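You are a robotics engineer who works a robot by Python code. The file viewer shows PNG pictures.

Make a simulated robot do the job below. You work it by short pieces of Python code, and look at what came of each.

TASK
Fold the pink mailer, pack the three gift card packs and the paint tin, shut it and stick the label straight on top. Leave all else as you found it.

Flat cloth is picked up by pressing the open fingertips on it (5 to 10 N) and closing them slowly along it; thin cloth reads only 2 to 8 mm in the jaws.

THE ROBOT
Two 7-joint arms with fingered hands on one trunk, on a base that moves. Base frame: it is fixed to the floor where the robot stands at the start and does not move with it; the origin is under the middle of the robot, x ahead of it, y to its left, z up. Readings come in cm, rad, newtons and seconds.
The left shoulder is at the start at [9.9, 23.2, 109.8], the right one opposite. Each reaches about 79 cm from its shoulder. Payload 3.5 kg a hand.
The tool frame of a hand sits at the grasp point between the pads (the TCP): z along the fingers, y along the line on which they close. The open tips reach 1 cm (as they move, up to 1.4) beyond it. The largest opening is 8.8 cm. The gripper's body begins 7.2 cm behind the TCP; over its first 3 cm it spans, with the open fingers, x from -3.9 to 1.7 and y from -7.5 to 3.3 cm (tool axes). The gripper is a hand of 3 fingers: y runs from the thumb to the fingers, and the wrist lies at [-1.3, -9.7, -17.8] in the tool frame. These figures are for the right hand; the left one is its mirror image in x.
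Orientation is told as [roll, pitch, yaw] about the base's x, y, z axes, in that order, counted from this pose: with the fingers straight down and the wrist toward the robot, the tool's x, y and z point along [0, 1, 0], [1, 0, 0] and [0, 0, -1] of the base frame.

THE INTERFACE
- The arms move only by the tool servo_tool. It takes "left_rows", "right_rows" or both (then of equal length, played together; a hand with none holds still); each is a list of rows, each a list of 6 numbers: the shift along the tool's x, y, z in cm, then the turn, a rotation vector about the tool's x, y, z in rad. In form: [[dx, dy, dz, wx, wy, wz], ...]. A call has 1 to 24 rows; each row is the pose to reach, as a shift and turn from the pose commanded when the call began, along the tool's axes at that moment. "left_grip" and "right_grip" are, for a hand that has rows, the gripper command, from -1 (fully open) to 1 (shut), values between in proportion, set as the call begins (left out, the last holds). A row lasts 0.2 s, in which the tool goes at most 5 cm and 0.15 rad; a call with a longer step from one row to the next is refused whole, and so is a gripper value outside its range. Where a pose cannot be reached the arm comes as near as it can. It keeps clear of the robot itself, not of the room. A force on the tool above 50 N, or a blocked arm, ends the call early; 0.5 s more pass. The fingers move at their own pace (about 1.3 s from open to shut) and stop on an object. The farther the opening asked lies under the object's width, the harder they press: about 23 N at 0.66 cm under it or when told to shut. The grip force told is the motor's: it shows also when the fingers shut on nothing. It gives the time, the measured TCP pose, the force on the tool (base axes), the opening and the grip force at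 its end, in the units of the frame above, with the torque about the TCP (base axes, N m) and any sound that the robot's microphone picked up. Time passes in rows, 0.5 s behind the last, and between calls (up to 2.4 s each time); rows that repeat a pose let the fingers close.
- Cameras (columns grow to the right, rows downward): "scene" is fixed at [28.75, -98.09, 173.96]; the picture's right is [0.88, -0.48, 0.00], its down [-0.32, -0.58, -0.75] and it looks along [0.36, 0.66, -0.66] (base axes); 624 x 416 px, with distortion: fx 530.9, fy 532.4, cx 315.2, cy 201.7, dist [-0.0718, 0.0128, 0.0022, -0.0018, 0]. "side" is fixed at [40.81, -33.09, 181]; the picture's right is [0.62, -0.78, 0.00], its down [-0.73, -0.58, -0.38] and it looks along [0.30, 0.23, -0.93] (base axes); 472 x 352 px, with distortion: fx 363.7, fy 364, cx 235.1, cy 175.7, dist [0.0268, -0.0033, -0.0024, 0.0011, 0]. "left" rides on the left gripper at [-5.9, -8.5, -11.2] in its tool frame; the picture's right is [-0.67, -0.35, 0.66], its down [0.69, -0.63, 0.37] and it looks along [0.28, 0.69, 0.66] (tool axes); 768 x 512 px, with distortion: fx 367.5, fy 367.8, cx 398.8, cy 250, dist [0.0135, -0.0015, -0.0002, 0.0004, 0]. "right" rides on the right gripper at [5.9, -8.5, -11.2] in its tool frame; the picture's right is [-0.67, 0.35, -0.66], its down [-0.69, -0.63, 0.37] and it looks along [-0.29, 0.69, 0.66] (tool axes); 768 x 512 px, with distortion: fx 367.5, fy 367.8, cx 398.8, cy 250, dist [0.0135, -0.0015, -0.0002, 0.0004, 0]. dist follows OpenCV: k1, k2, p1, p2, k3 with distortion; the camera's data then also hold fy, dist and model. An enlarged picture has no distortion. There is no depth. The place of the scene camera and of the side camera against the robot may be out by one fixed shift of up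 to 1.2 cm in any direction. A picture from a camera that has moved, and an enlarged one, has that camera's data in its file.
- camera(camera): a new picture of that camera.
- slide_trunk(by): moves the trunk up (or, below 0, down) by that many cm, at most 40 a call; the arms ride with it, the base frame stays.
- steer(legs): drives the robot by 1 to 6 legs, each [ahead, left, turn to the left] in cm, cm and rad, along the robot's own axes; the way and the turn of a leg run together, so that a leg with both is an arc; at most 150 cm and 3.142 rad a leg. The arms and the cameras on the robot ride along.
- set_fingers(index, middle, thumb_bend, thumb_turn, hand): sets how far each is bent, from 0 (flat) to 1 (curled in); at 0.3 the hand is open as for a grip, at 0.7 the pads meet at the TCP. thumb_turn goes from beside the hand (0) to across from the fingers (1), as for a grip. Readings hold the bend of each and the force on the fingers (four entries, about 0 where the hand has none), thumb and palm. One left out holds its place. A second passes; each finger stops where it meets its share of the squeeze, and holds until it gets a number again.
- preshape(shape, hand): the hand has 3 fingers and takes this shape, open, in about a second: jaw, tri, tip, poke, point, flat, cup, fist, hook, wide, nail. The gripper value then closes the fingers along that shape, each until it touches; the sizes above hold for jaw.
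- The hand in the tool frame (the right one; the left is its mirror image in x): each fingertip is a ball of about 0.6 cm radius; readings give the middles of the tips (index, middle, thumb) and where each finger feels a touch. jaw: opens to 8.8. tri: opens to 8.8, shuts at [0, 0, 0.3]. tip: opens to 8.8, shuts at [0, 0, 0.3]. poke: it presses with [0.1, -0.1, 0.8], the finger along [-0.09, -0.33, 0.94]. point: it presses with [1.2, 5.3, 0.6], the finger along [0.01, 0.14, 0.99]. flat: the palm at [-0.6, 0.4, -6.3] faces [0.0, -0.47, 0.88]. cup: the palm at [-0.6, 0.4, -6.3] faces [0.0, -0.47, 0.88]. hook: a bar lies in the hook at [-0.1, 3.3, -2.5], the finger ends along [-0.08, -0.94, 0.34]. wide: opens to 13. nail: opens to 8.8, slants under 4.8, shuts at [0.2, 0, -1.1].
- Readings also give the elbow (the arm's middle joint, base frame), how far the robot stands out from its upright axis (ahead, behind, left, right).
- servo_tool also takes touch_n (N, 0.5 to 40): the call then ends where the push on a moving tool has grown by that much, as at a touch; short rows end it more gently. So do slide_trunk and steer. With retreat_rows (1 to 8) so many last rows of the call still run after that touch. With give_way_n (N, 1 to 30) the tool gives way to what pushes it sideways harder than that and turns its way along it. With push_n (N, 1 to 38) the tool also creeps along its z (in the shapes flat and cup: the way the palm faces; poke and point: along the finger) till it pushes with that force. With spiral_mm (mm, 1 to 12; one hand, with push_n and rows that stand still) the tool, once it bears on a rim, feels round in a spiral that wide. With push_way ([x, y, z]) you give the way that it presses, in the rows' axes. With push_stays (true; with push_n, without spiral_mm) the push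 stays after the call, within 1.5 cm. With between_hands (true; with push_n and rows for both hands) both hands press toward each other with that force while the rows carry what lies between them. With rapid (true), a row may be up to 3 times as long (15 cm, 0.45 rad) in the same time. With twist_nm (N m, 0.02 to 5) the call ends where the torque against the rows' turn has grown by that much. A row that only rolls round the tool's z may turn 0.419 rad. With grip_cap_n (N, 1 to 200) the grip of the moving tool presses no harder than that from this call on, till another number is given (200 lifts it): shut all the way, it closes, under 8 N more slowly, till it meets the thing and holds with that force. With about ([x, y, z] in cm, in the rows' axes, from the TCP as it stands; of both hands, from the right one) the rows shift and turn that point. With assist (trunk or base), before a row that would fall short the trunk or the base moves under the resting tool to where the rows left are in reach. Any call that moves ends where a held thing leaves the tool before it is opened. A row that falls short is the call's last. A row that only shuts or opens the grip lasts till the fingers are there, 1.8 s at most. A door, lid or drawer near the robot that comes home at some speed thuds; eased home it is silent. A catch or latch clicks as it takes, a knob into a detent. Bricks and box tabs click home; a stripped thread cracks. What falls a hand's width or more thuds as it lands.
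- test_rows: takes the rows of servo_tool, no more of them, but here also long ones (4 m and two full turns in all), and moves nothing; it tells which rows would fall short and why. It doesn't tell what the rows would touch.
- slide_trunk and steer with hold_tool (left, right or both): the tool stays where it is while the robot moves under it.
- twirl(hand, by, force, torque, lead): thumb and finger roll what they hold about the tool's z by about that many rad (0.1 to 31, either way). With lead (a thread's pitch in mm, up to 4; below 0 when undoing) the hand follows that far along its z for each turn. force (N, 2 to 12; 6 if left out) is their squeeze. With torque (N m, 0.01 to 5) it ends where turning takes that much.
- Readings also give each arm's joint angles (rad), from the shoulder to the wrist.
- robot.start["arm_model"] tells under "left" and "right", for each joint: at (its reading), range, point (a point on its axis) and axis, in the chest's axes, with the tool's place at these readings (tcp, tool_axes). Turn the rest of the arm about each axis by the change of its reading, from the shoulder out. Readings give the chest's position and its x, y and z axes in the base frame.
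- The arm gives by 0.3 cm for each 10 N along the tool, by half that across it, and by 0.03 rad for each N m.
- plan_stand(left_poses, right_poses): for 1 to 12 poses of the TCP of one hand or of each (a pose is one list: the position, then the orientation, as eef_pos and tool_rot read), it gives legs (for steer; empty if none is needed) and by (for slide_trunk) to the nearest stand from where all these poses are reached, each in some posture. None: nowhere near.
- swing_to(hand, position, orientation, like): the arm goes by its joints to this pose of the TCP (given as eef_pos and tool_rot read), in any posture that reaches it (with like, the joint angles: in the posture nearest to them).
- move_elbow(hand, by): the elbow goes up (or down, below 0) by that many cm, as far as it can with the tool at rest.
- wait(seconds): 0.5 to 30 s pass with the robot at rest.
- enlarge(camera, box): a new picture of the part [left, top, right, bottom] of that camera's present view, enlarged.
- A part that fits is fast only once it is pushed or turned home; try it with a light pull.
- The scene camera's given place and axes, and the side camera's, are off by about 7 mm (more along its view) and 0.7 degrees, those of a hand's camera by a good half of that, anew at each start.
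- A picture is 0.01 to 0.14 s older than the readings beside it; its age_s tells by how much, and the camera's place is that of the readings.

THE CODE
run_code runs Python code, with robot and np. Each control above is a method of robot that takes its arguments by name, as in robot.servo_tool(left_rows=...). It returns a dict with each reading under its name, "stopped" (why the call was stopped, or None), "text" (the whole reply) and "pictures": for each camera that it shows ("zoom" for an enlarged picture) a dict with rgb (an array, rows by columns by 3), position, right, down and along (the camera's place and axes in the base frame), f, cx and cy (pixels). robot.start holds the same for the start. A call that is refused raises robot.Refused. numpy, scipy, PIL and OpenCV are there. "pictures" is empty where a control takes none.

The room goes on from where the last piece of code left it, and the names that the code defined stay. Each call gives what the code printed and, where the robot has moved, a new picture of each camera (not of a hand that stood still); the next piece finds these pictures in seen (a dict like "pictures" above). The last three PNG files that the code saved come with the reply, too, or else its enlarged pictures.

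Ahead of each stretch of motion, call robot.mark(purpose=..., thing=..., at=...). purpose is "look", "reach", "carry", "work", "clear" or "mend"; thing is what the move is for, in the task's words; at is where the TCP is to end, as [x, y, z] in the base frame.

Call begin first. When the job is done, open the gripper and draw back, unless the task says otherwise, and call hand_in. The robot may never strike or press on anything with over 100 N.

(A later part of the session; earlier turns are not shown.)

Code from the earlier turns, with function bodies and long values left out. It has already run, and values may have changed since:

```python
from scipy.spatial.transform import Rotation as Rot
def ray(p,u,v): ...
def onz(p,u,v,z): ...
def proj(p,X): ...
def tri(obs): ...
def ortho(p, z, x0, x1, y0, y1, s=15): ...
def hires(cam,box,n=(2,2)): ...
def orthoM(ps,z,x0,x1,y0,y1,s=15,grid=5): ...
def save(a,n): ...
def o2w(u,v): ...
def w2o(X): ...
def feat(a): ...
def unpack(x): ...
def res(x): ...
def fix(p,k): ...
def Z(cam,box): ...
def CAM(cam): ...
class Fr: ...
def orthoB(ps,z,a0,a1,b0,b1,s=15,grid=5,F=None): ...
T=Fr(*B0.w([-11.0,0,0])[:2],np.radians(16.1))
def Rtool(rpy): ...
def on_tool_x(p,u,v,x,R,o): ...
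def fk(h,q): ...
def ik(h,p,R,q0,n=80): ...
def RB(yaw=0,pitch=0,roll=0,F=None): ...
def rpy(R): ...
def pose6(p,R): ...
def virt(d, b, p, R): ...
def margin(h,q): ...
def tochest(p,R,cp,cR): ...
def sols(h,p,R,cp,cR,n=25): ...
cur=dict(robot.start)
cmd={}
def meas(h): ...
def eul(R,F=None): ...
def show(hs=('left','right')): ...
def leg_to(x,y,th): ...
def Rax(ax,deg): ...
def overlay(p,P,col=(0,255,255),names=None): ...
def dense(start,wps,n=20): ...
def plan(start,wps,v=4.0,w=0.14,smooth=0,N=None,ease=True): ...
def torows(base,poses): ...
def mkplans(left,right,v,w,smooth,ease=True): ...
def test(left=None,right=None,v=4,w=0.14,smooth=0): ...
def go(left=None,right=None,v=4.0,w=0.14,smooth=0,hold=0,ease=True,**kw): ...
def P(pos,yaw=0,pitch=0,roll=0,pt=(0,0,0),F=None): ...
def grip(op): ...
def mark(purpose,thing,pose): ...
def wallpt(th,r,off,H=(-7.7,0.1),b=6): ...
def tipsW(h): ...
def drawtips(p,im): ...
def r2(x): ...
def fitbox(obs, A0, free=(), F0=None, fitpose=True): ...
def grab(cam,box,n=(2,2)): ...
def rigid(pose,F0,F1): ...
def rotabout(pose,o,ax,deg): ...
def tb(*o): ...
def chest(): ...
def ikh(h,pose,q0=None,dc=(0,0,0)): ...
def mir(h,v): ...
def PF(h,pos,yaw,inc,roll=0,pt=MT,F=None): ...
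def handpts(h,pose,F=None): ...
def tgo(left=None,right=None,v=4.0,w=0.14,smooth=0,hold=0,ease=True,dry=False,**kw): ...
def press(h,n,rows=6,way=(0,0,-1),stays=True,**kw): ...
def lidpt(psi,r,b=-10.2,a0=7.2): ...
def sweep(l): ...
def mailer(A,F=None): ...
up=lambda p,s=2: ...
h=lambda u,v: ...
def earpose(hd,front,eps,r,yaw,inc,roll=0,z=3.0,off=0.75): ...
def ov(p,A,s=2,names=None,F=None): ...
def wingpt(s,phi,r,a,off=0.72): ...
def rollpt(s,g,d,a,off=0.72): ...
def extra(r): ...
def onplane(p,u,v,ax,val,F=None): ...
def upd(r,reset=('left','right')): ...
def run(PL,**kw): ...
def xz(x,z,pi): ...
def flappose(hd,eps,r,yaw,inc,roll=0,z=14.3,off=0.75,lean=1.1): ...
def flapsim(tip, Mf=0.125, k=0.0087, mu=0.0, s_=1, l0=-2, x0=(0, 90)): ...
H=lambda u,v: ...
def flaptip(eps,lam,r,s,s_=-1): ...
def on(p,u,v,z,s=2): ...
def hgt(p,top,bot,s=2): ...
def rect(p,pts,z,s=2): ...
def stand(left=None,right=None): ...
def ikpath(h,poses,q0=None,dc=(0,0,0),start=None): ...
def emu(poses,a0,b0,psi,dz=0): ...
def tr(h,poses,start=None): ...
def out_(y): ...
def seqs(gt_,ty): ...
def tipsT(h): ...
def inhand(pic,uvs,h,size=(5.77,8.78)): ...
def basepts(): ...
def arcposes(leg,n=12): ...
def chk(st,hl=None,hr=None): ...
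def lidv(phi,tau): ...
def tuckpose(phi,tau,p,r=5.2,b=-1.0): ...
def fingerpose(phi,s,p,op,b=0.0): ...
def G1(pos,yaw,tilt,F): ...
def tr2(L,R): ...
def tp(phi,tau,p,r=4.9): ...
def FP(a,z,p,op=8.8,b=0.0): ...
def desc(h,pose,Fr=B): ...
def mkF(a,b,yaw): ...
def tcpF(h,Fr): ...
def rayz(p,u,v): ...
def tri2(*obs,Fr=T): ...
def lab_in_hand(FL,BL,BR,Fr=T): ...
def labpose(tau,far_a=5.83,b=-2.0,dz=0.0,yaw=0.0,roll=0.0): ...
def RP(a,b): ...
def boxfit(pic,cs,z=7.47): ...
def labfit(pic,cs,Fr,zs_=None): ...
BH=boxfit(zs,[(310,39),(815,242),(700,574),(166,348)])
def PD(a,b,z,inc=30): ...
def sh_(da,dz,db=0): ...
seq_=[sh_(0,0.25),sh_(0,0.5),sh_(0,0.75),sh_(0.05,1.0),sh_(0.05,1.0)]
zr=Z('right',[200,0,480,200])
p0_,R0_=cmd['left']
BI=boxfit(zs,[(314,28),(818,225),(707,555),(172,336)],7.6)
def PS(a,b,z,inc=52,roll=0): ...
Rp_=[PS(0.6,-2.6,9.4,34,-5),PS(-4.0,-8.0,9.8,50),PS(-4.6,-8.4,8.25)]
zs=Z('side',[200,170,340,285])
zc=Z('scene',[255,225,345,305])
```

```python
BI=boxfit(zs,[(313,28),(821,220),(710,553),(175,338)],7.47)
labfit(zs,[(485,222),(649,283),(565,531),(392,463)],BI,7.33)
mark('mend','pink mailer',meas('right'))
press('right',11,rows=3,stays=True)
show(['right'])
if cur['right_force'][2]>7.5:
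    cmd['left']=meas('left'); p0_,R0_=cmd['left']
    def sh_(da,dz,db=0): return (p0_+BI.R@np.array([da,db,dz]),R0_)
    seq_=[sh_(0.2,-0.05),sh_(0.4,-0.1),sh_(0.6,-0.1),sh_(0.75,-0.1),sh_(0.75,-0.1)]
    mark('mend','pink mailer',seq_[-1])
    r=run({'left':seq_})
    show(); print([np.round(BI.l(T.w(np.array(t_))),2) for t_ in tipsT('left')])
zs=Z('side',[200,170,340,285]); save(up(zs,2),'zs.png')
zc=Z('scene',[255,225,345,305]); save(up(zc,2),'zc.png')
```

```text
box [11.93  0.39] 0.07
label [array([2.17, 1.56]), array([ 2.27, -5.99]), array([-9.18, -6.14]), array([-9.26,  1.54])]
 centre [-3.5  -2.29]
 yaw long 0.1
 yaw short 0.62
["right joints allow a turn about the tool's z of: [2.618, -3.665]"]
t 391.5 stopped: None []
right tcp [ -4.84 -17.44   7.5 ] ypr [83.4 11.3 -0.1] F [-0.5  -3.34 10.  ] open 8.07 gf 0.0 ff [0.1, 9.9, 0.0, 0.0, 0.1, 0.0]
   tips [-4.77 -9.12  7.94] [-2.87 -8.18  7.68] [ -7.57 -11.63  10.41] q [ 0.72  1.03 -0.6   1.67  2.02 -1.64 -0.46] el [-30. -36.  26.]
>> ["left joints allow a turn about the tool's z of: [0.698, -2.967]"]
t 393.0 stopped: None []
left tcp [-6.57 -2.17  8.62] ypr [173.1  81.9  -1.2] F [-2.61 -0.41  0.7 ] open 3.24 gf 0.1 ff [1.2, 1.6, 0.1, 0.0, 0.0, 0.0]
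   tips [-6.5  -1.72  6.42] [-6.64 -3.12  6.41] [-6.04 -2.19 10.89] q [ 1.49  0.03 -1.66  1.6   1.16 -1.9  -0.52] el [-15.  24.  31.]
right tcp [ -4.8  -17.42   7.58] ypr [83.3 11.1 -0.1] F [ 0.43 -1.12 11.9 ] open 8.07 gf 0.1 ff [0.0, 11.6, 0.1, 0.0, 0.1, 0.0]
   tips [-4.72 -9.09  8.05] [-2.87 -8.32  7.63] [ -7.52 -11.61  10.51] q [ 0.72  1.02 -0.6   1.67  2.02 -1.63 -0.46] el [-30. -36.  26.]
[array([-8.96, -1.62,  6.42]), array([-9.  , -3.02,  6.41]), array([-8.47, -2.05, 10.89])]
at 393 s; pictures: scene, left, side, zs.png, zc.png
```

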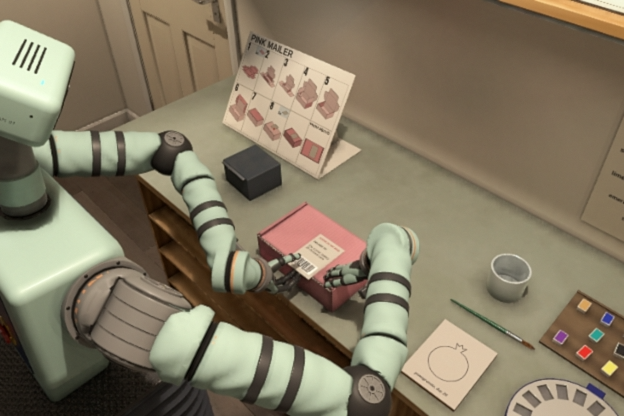

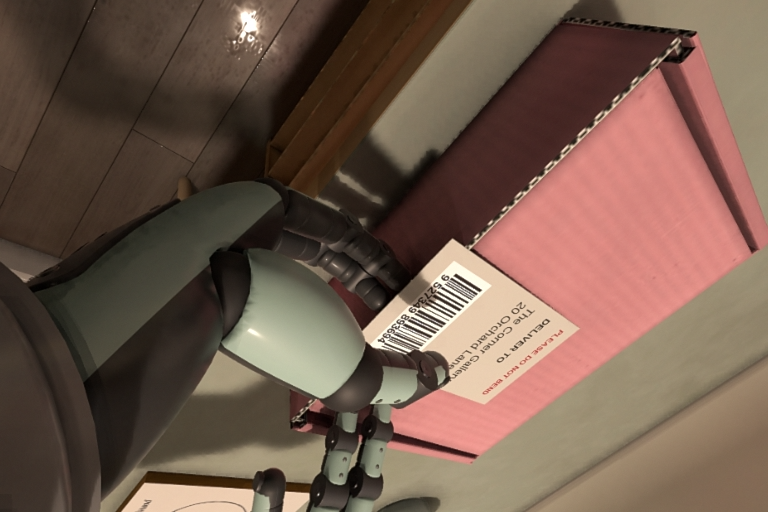

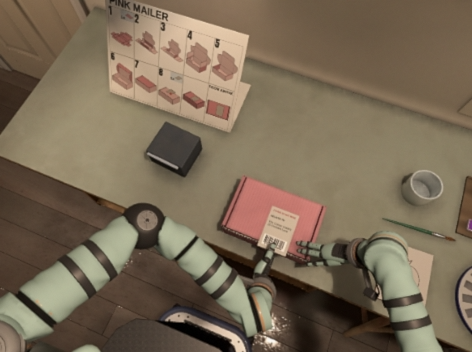

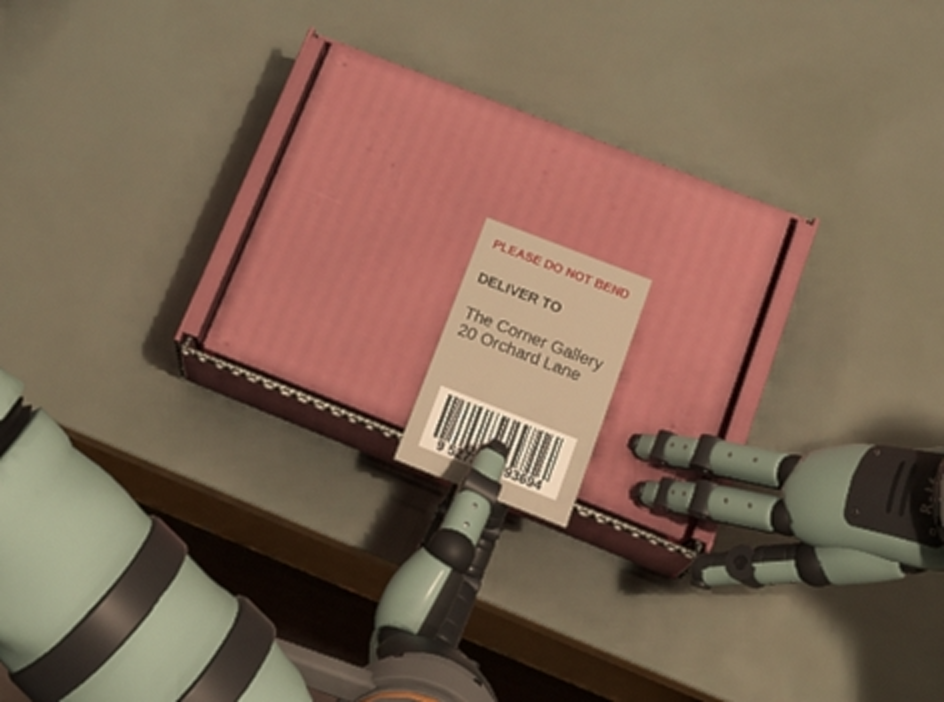

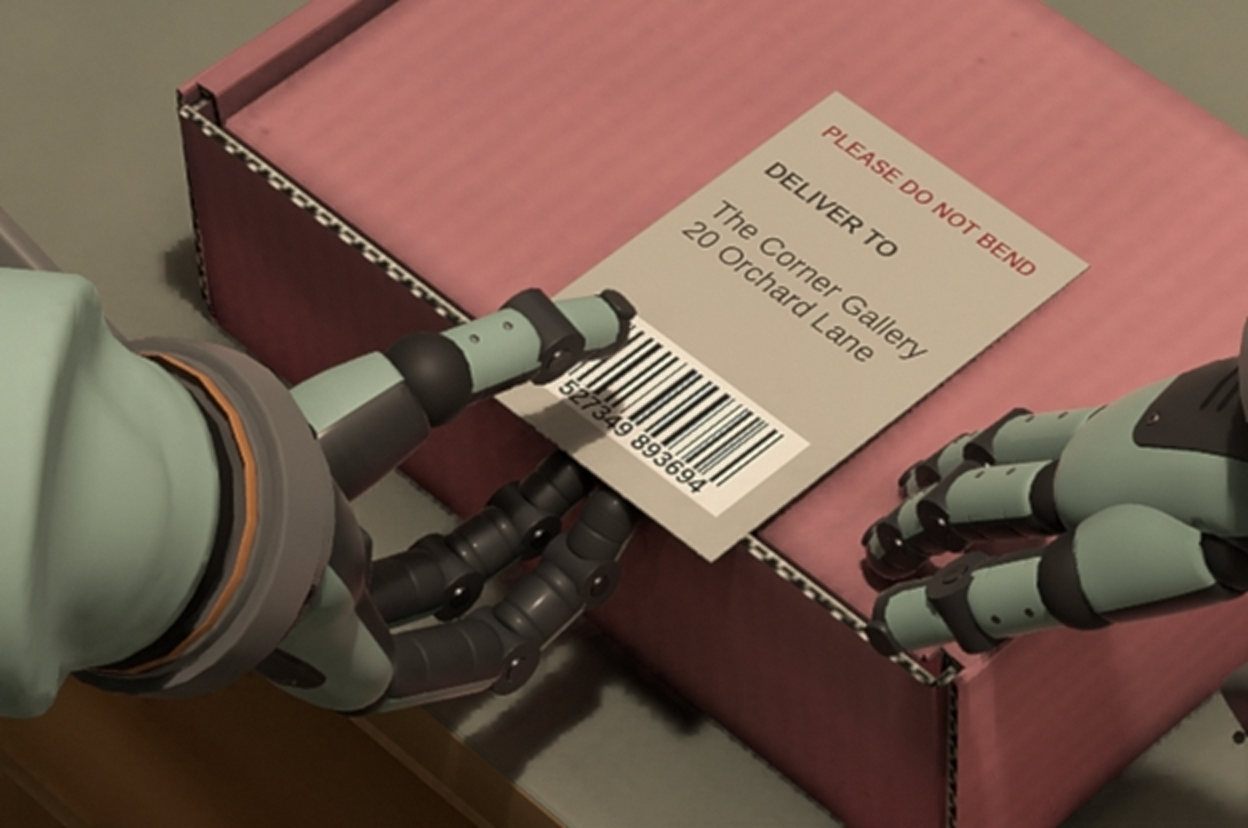

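```python
cmd['left']=meas('left'); p0_,R0_=cmd['left']
seq_=[sh_(0.05,0.3),sh_(0.1,0.6),sh_(0.1,0.9),sh_(0.15,1.2),sh_(0.25,1.5),sh_(0.25,1.5)]
mark('mend','label',seq_[-1])
r=run({'left':seq_},touch_n=12)
show(); print([np.round(BI.l(T.w(np.array(t_))),2) for t_ in tipsT('left')])
zs=Z('side',[200,170,340,285]); save(up(zs,2),'zs.png')
zc=Z('scene',[255,225,345,305]); save(up(zc,2),'zc.png'); zr=Z('right',[380,0,660,220]); save(up(zr,2),'zr.png')
```

```text
>> ["left joints allow a turn about the tool's z of: [0.698, -3.142]"]
t 394.7 stopped: None []
left tcp [-6.12 -2.13 10.25] ypr [172.8  82.   -1.4] F [0.  0.  0.2] open 3.24 gf 0.1 ff [0.1, 0.1, 0.0, 0.0, 0.0, 0.0]
   tips [-6.05 -1.69  8.05] [-6.21 -3.03  8.14] [-5.6  -2.16 12.52] q [ 1.51  0.05 -1.63  1.62  1.2  -1.92 -0.52] el [-14.  24.  31.]
right tcp [ -4.79 -17.4    7.66] ypr [83.4 10.8 -0.1] F [ 0.43 -1.12 11.9 ] open 8.07 gf 0.0 ff [0.1, 12.0, 0.1, 0.1, 0.0, 0.0]
   tips [-4.73 -9.08  8.17] [-2.85 -8.36  7.65] [ -7.52 -11.61  10.62] q [ 0.71  1.03 -0.6   1.67  2.02 -1.63 -0.46] el [-30. -36.  26.]
[array([-8.52, -1.55,  8.05]), array([-8.57, -2.9 ,  8.14]), array([-8.03, -1.99, 12.52])]
at 395 s; pictures: scene, left, side, zs.png, zc.png, zr.png
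```

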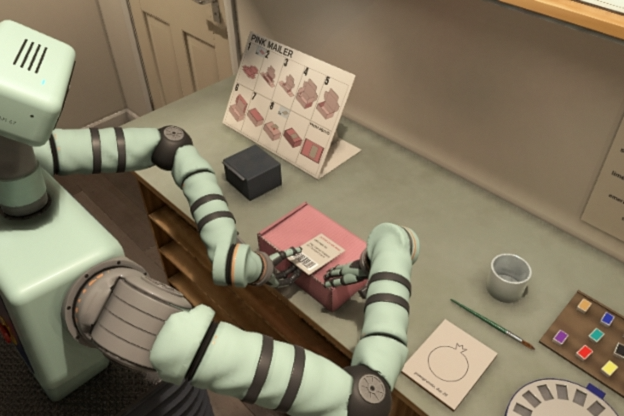

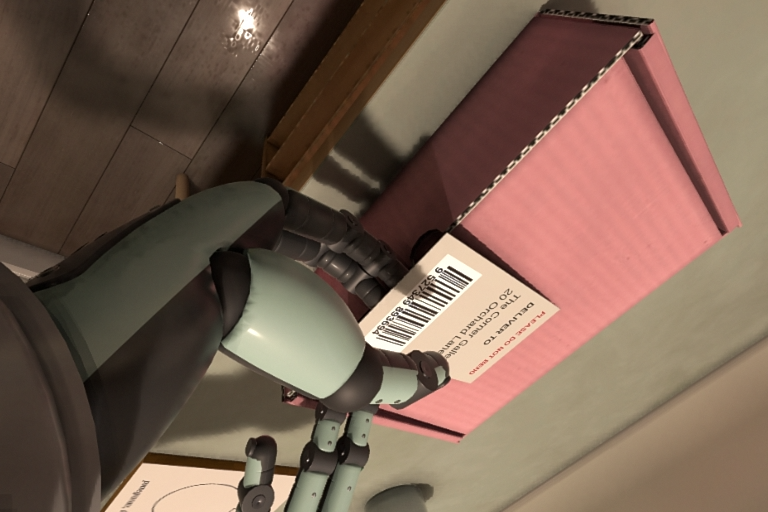

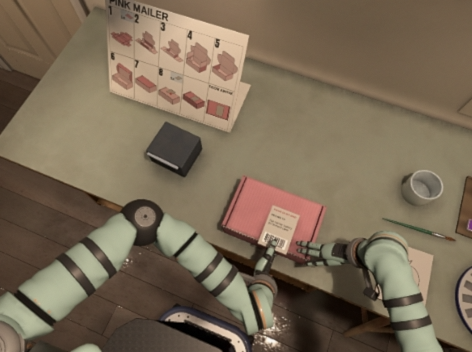

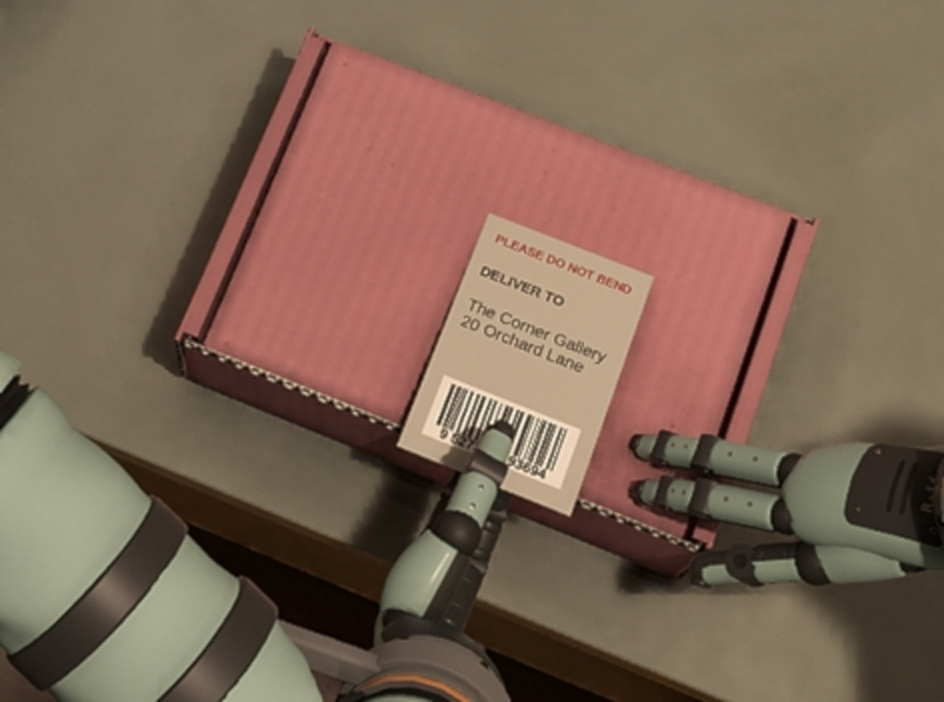

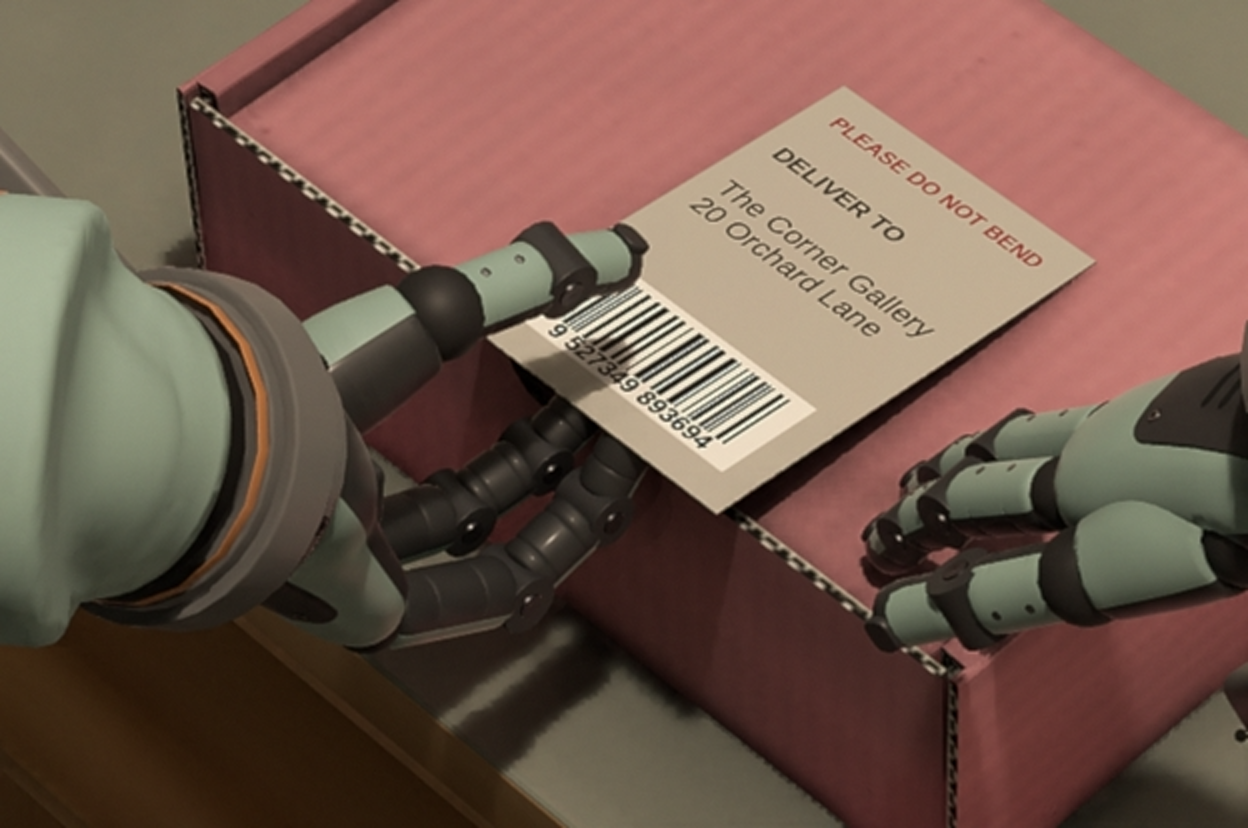

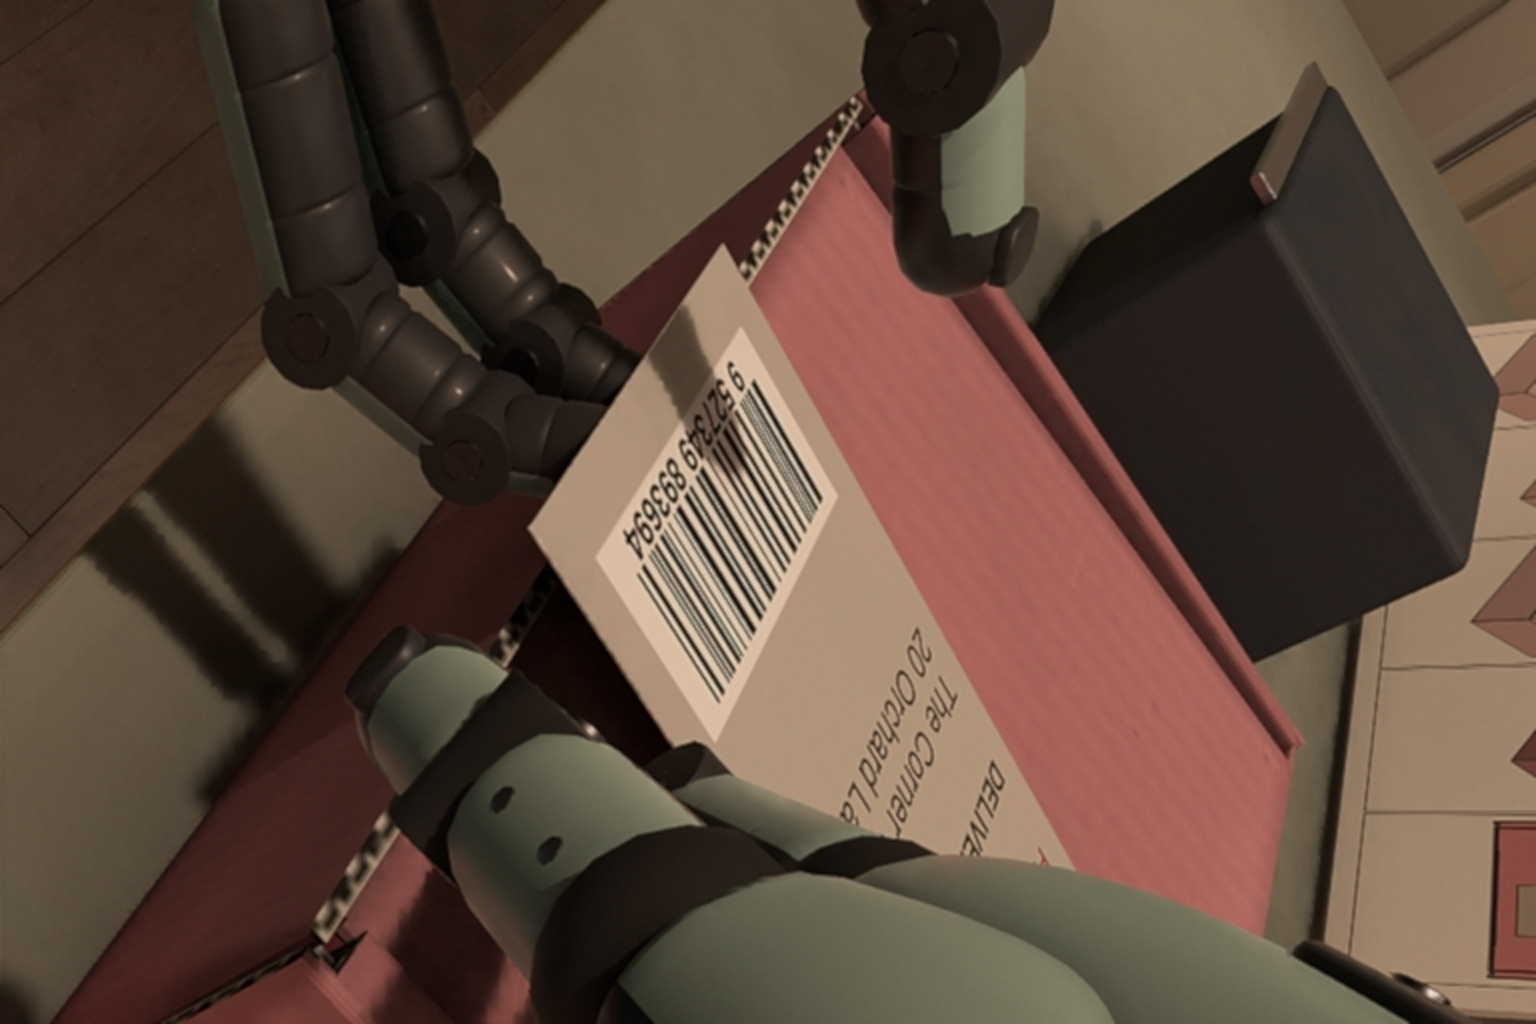

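```python
def labmeas(FL,FR,BL,BR,Fr):
    q=[tri2(*o,Fr=Fr) for o in (FL,FR,BL,BR)]
    for nm,x in zip(('FL','FR','BL','BR'),q): print(nm,np.round(x[0],2),x[1])
    q=[x[0] for x in q]
    ex=(q[2]-q[0]+q[3]-q[1])/2; ey=(q[0]-q[1]+q[2]-q[3])/2
    print('tilt %.1f roll %.1f yaw %.2f'%(np.degrees(np.arcsin(-ex[2]/np.linalg.norm(ex))),np.degrees(np.arcsin(ey[2]/np.linalg.norm(ey))),np.degrees(np.arctan2(ex[1],ex[0]))),'far mid',np.round((q[2]+q[3])/2,2),'near mid',np.round((q[0]+q[1])/2,2))
    return q
q=labmeas(((zs,397,445),(zr,724,242)),((zs,571,516),(zc,718,515),(zr,528,526)),((zs,489,214),(zc,844,86)),((zs,654,277),(zc,1097,261)),BI)
print('DIP',tri2((zc,614,520),(zr,461,459),Fr=BI),'PIP',tri2((zc,534,605),(zr,307,337),Fr=BI))
print('wall FL',tri2((zs,189,341),(zc,198,103),Fr=BI),'wall FR',tri2((zs,697,548),(zc,946,673),Fr=BI))
```

```text
FL [-8.65  1.58  8.74] [0.12, 0.12]
FR [-8.71 -6.09  8.66] [0.07, 0.07, 0.14]
BL [2.56 1.51 7.45] [0.02, 0.02]
BR [ 2.59 -6.1   7.44] [0.02, 0.02]
tilt 6.4 roll 0.3 yaw -0.20 far mid [ 2.58 -2.3   7.44] near mid [-8.68 -2.26  8.7 ]
DIP (array([-9.29, -3.55,  6.9 ]), [0.07, 0.07]) PIP (array([-11.65,  -3.62,   6.33]), [0.1, 0.1])
wall FL (array([-7.68, 11.52,  7.28]), [0.03, 0.03]) wall FR (array([ -7.72, -11.47,   7.29]), [0.04, 0.04])
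at 395 s; pictures: none, as the robot has not moved
```

```python
cmd['left']=meas('left'); p0_,R0_=cmd['left']
seq_=[sh_(0.15,0.25),sh_(0.35,0.5),sh_(0.55,0.7)]
mark('mend','label',seq_[-1])
r=run({'left':seq_})
show(['left']); print([np.round(BI.l(T.w(np.array(t_))),2) for t_ in tipsT('left')])
zs=Z('side',[200,170,340,285]); save(up(zs,2),'zs.png')
zc=Z('scene',[255,225,345,305]); save(up(zc,2),'zc.png'); zr=Z('right',[380,0,660,220]); save(up(zr,2),'zr.png')
```

```text
>> ["left joints allow a turn about the tool's z of: [0.873, -3.142]"]
t 395.8 stopped: None []
left tcp [-5.58 -2.08 10.92] ypr [172.7  82.2  -1.7] F [0.76 0.04 0.7 ] open 3.24 gf 0.1 ff [0.0, 0.1, 0.0, 0.0, 0.1, 0.0]
   tips [-5.51 -1.63  8.72] [-5.61 -2.98  8.68] [-5.07 -2.11 13.19] q [ 1.52  0.06 -1.62  1.62  1.2  -1.92 -0.54] el [-14.  25.  32.]
[array([-7.98, -1.45,  8.72]), array([-7.97, -2.8 ,  8.68]), array([-7.51, -1.89, 13.19])]
at 396 s; pictures: scene, left, side, zs.png, zc.png, zr.png
```

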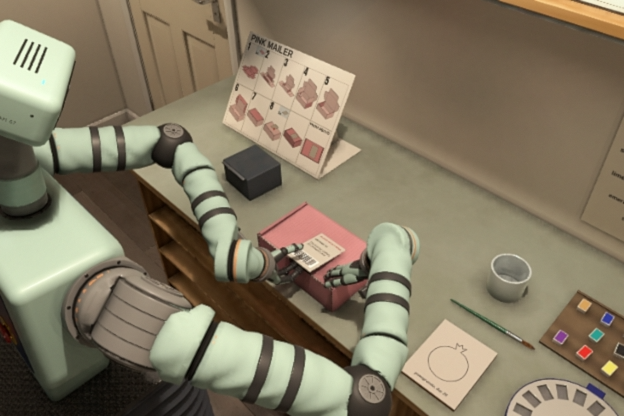

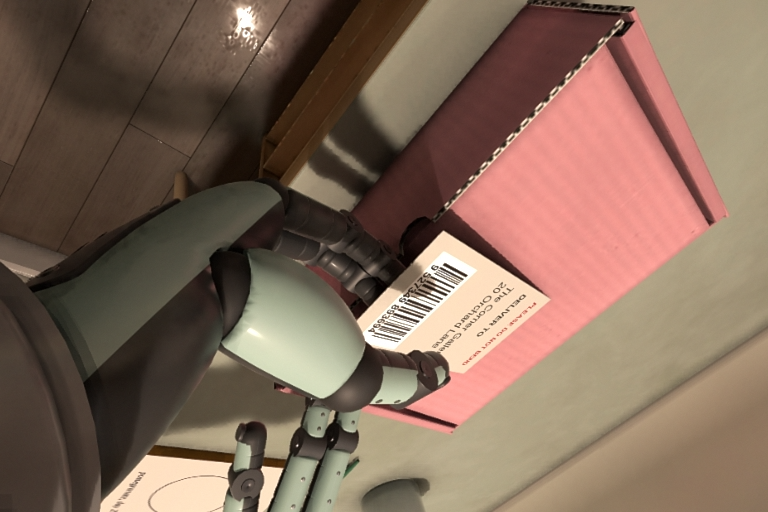

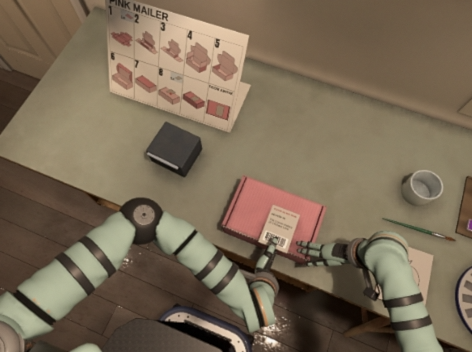

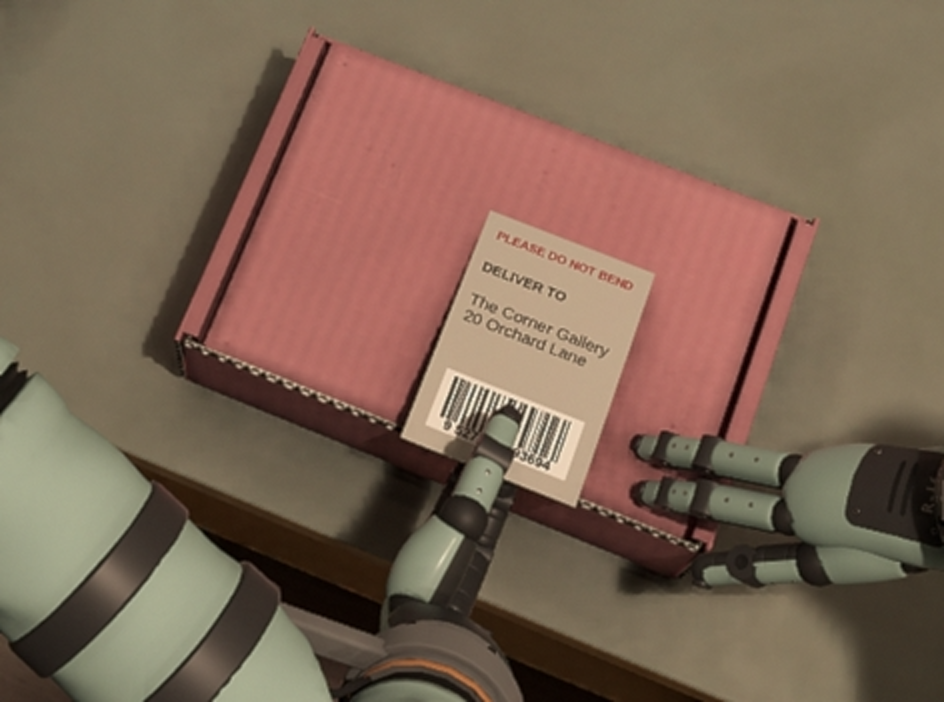

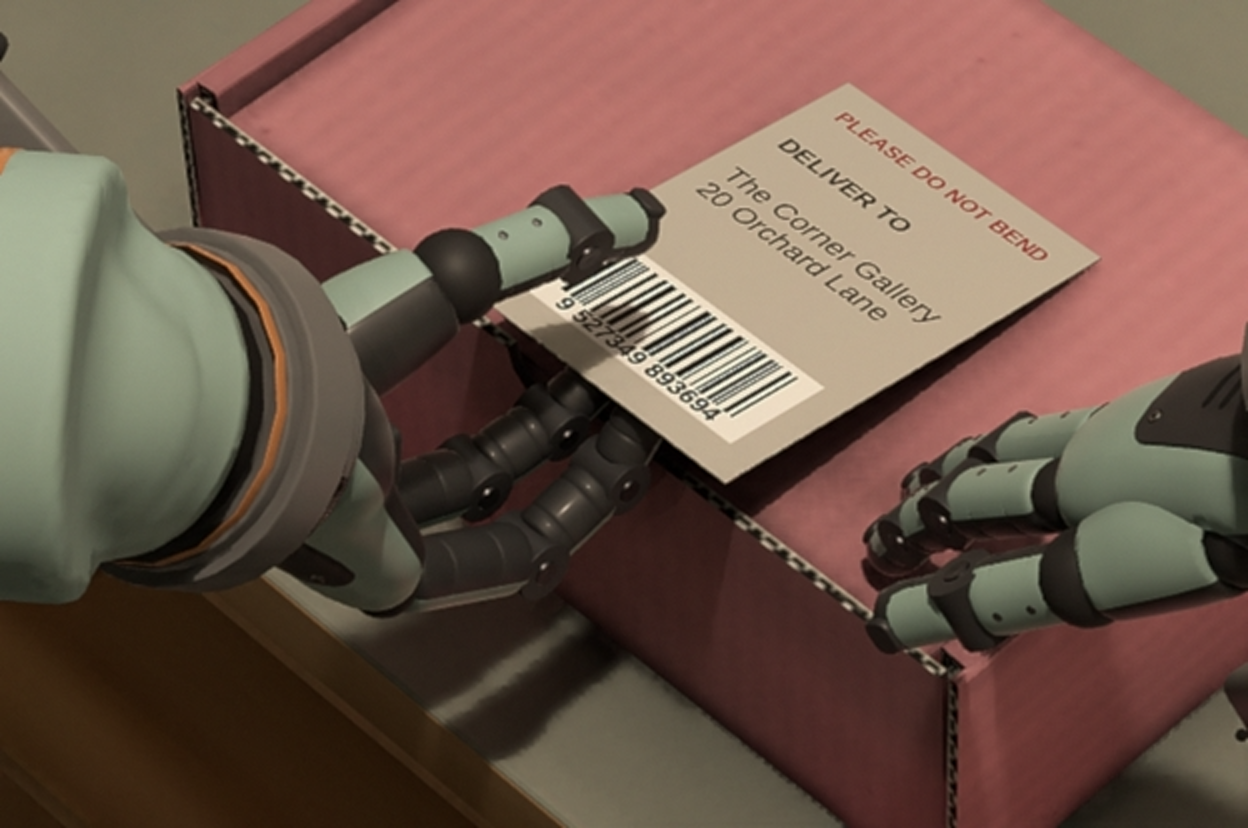

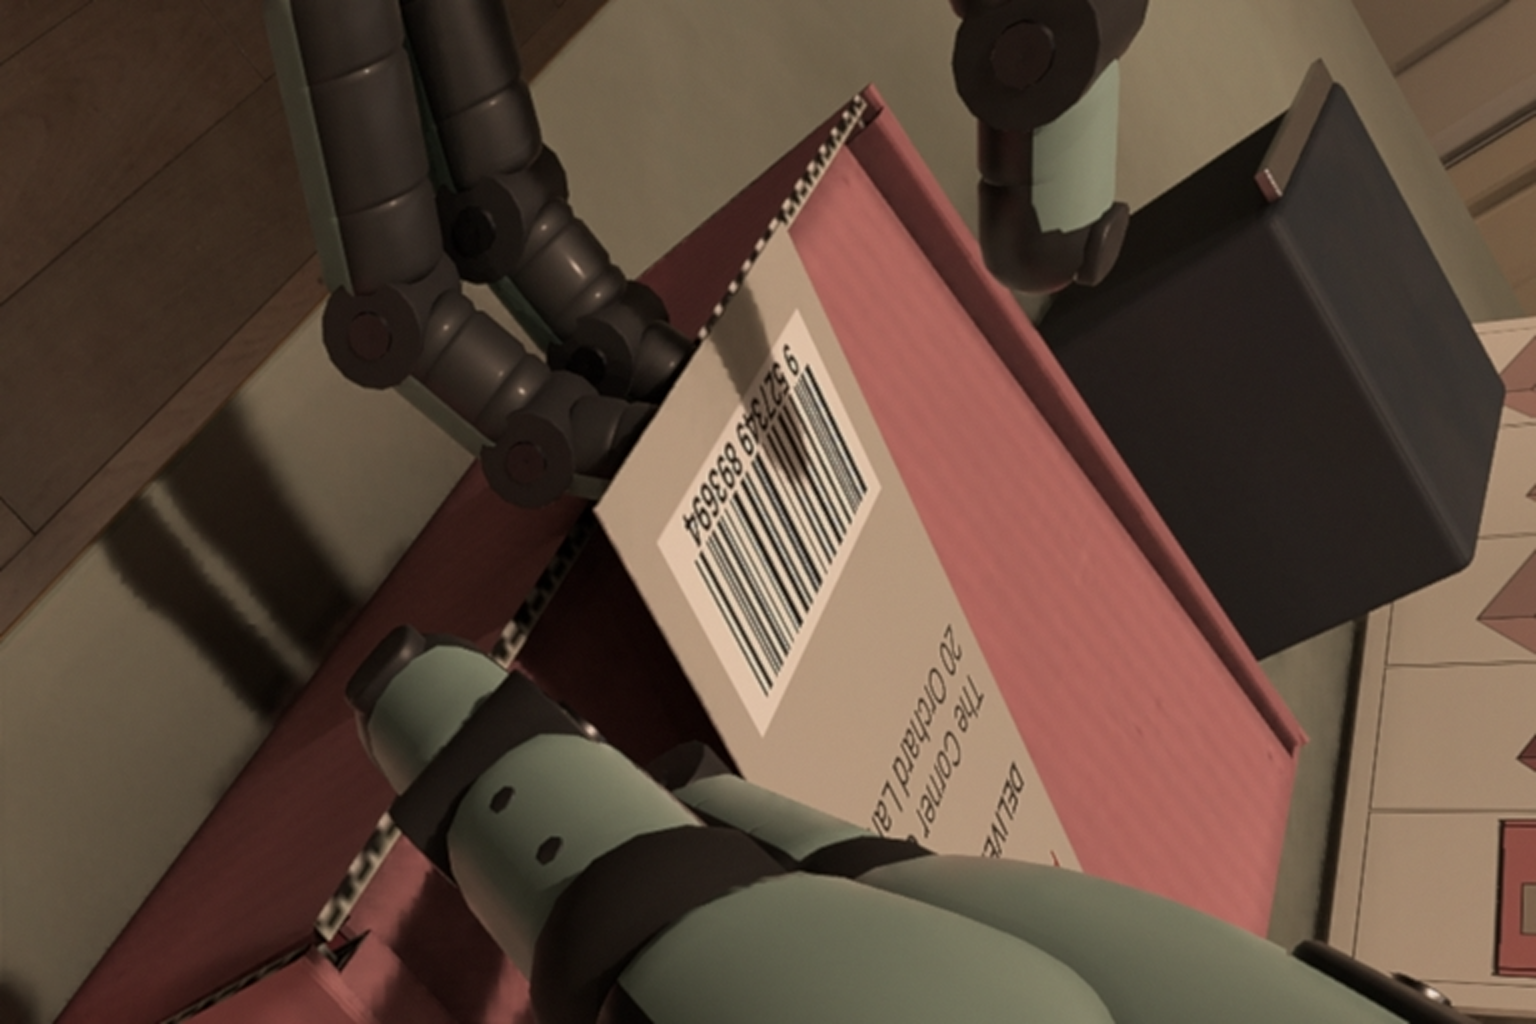

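```python
def TIP(a,b,z,tilt,op,roll=0):
    p_,R_=G1([0,0,0],0,tilt,BI)
    if roll: R_=R_@Rot.from_euler('z',roll,degrees=True).as_matrix()
    return (BI.w(np.array([a,b,z]))-R_@np.array([0.2,op/2+0.62,0.32]),R_)
cmd['left']=meas('left')
print(BI.l(cmd['left'][0]),BI.l(TIP(-7.98,-2.12,8.7,8,3.24)[0]))
seq_=[TIP(-7.8,-2.12,8.95,11,3.24),TIP(-7.6,-2.12,9.15,15,3.24),TIP(-7.35,-2.12,9.35,19,3.24),TIP(-7.2,-2.12,9.45,22,3.24)]
mark('mend','label',seq_[-1])
r=run({'left':seq_})
seq_=[TIP(-7.2,-2.12,9.5,22,2.6),TIP(-7.2,-2.12,9.55,22,1.9),TIP(-7.2,-2.12,9.6,22,1.4),TIP(-7.2,-2.12,9.6,22,1.2)]
r=run({'left':seq_},lg=grip(1.2))
show(['left']); print([np.round(BI.l(T.w(np.array(t_))),2) for t_ in tipsT('left')])
zs=Z('side',[200,170,340,285]); save(up(zs,2),'zs.png')
zc=Z('scene',[255,225,345,305]); save(up(zc,2),'zc.png'); zr=Z('right',[380,0,660,220]); save(up(zr,2),'zr.png')
```

```text
[-8.02 -1.9  10.92] [-7.99 -1.92 10.96]
>> ["left joints allow a turn about the tool's z of: [0.873, -2.793]"]
>> ["left joints allow a turn about the tool's z of: [0.873, -2.793]"]
t 398.8 stopped: None []
left tcp [-4.61 -2.17 10.81] ypr [176.   67.9   0.2] F [-0.7   0.69  0.1 ] open 1.55 gf 11.5 ff [0.0, 0.0, 0.0, 0.1, 0.1, 0.1]
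   tips [-4.71 -1.66  9.64] [-4.79 -3.01  9.71] [-4.08 -2.09 11.9 ] q [ 1.52  0.1  -1.49  1.53  1.4  -1.81 -0.76] el [-13.  26.  32.]
[array([-7.18, -1.42,  9.64]), array([-7.16, -2.77,  9.71]), array([-6.52, -1.8 , 11.9 ])]
at 399 s; pictures: scene, left, side, zs.png, zc.png, zr.png
```

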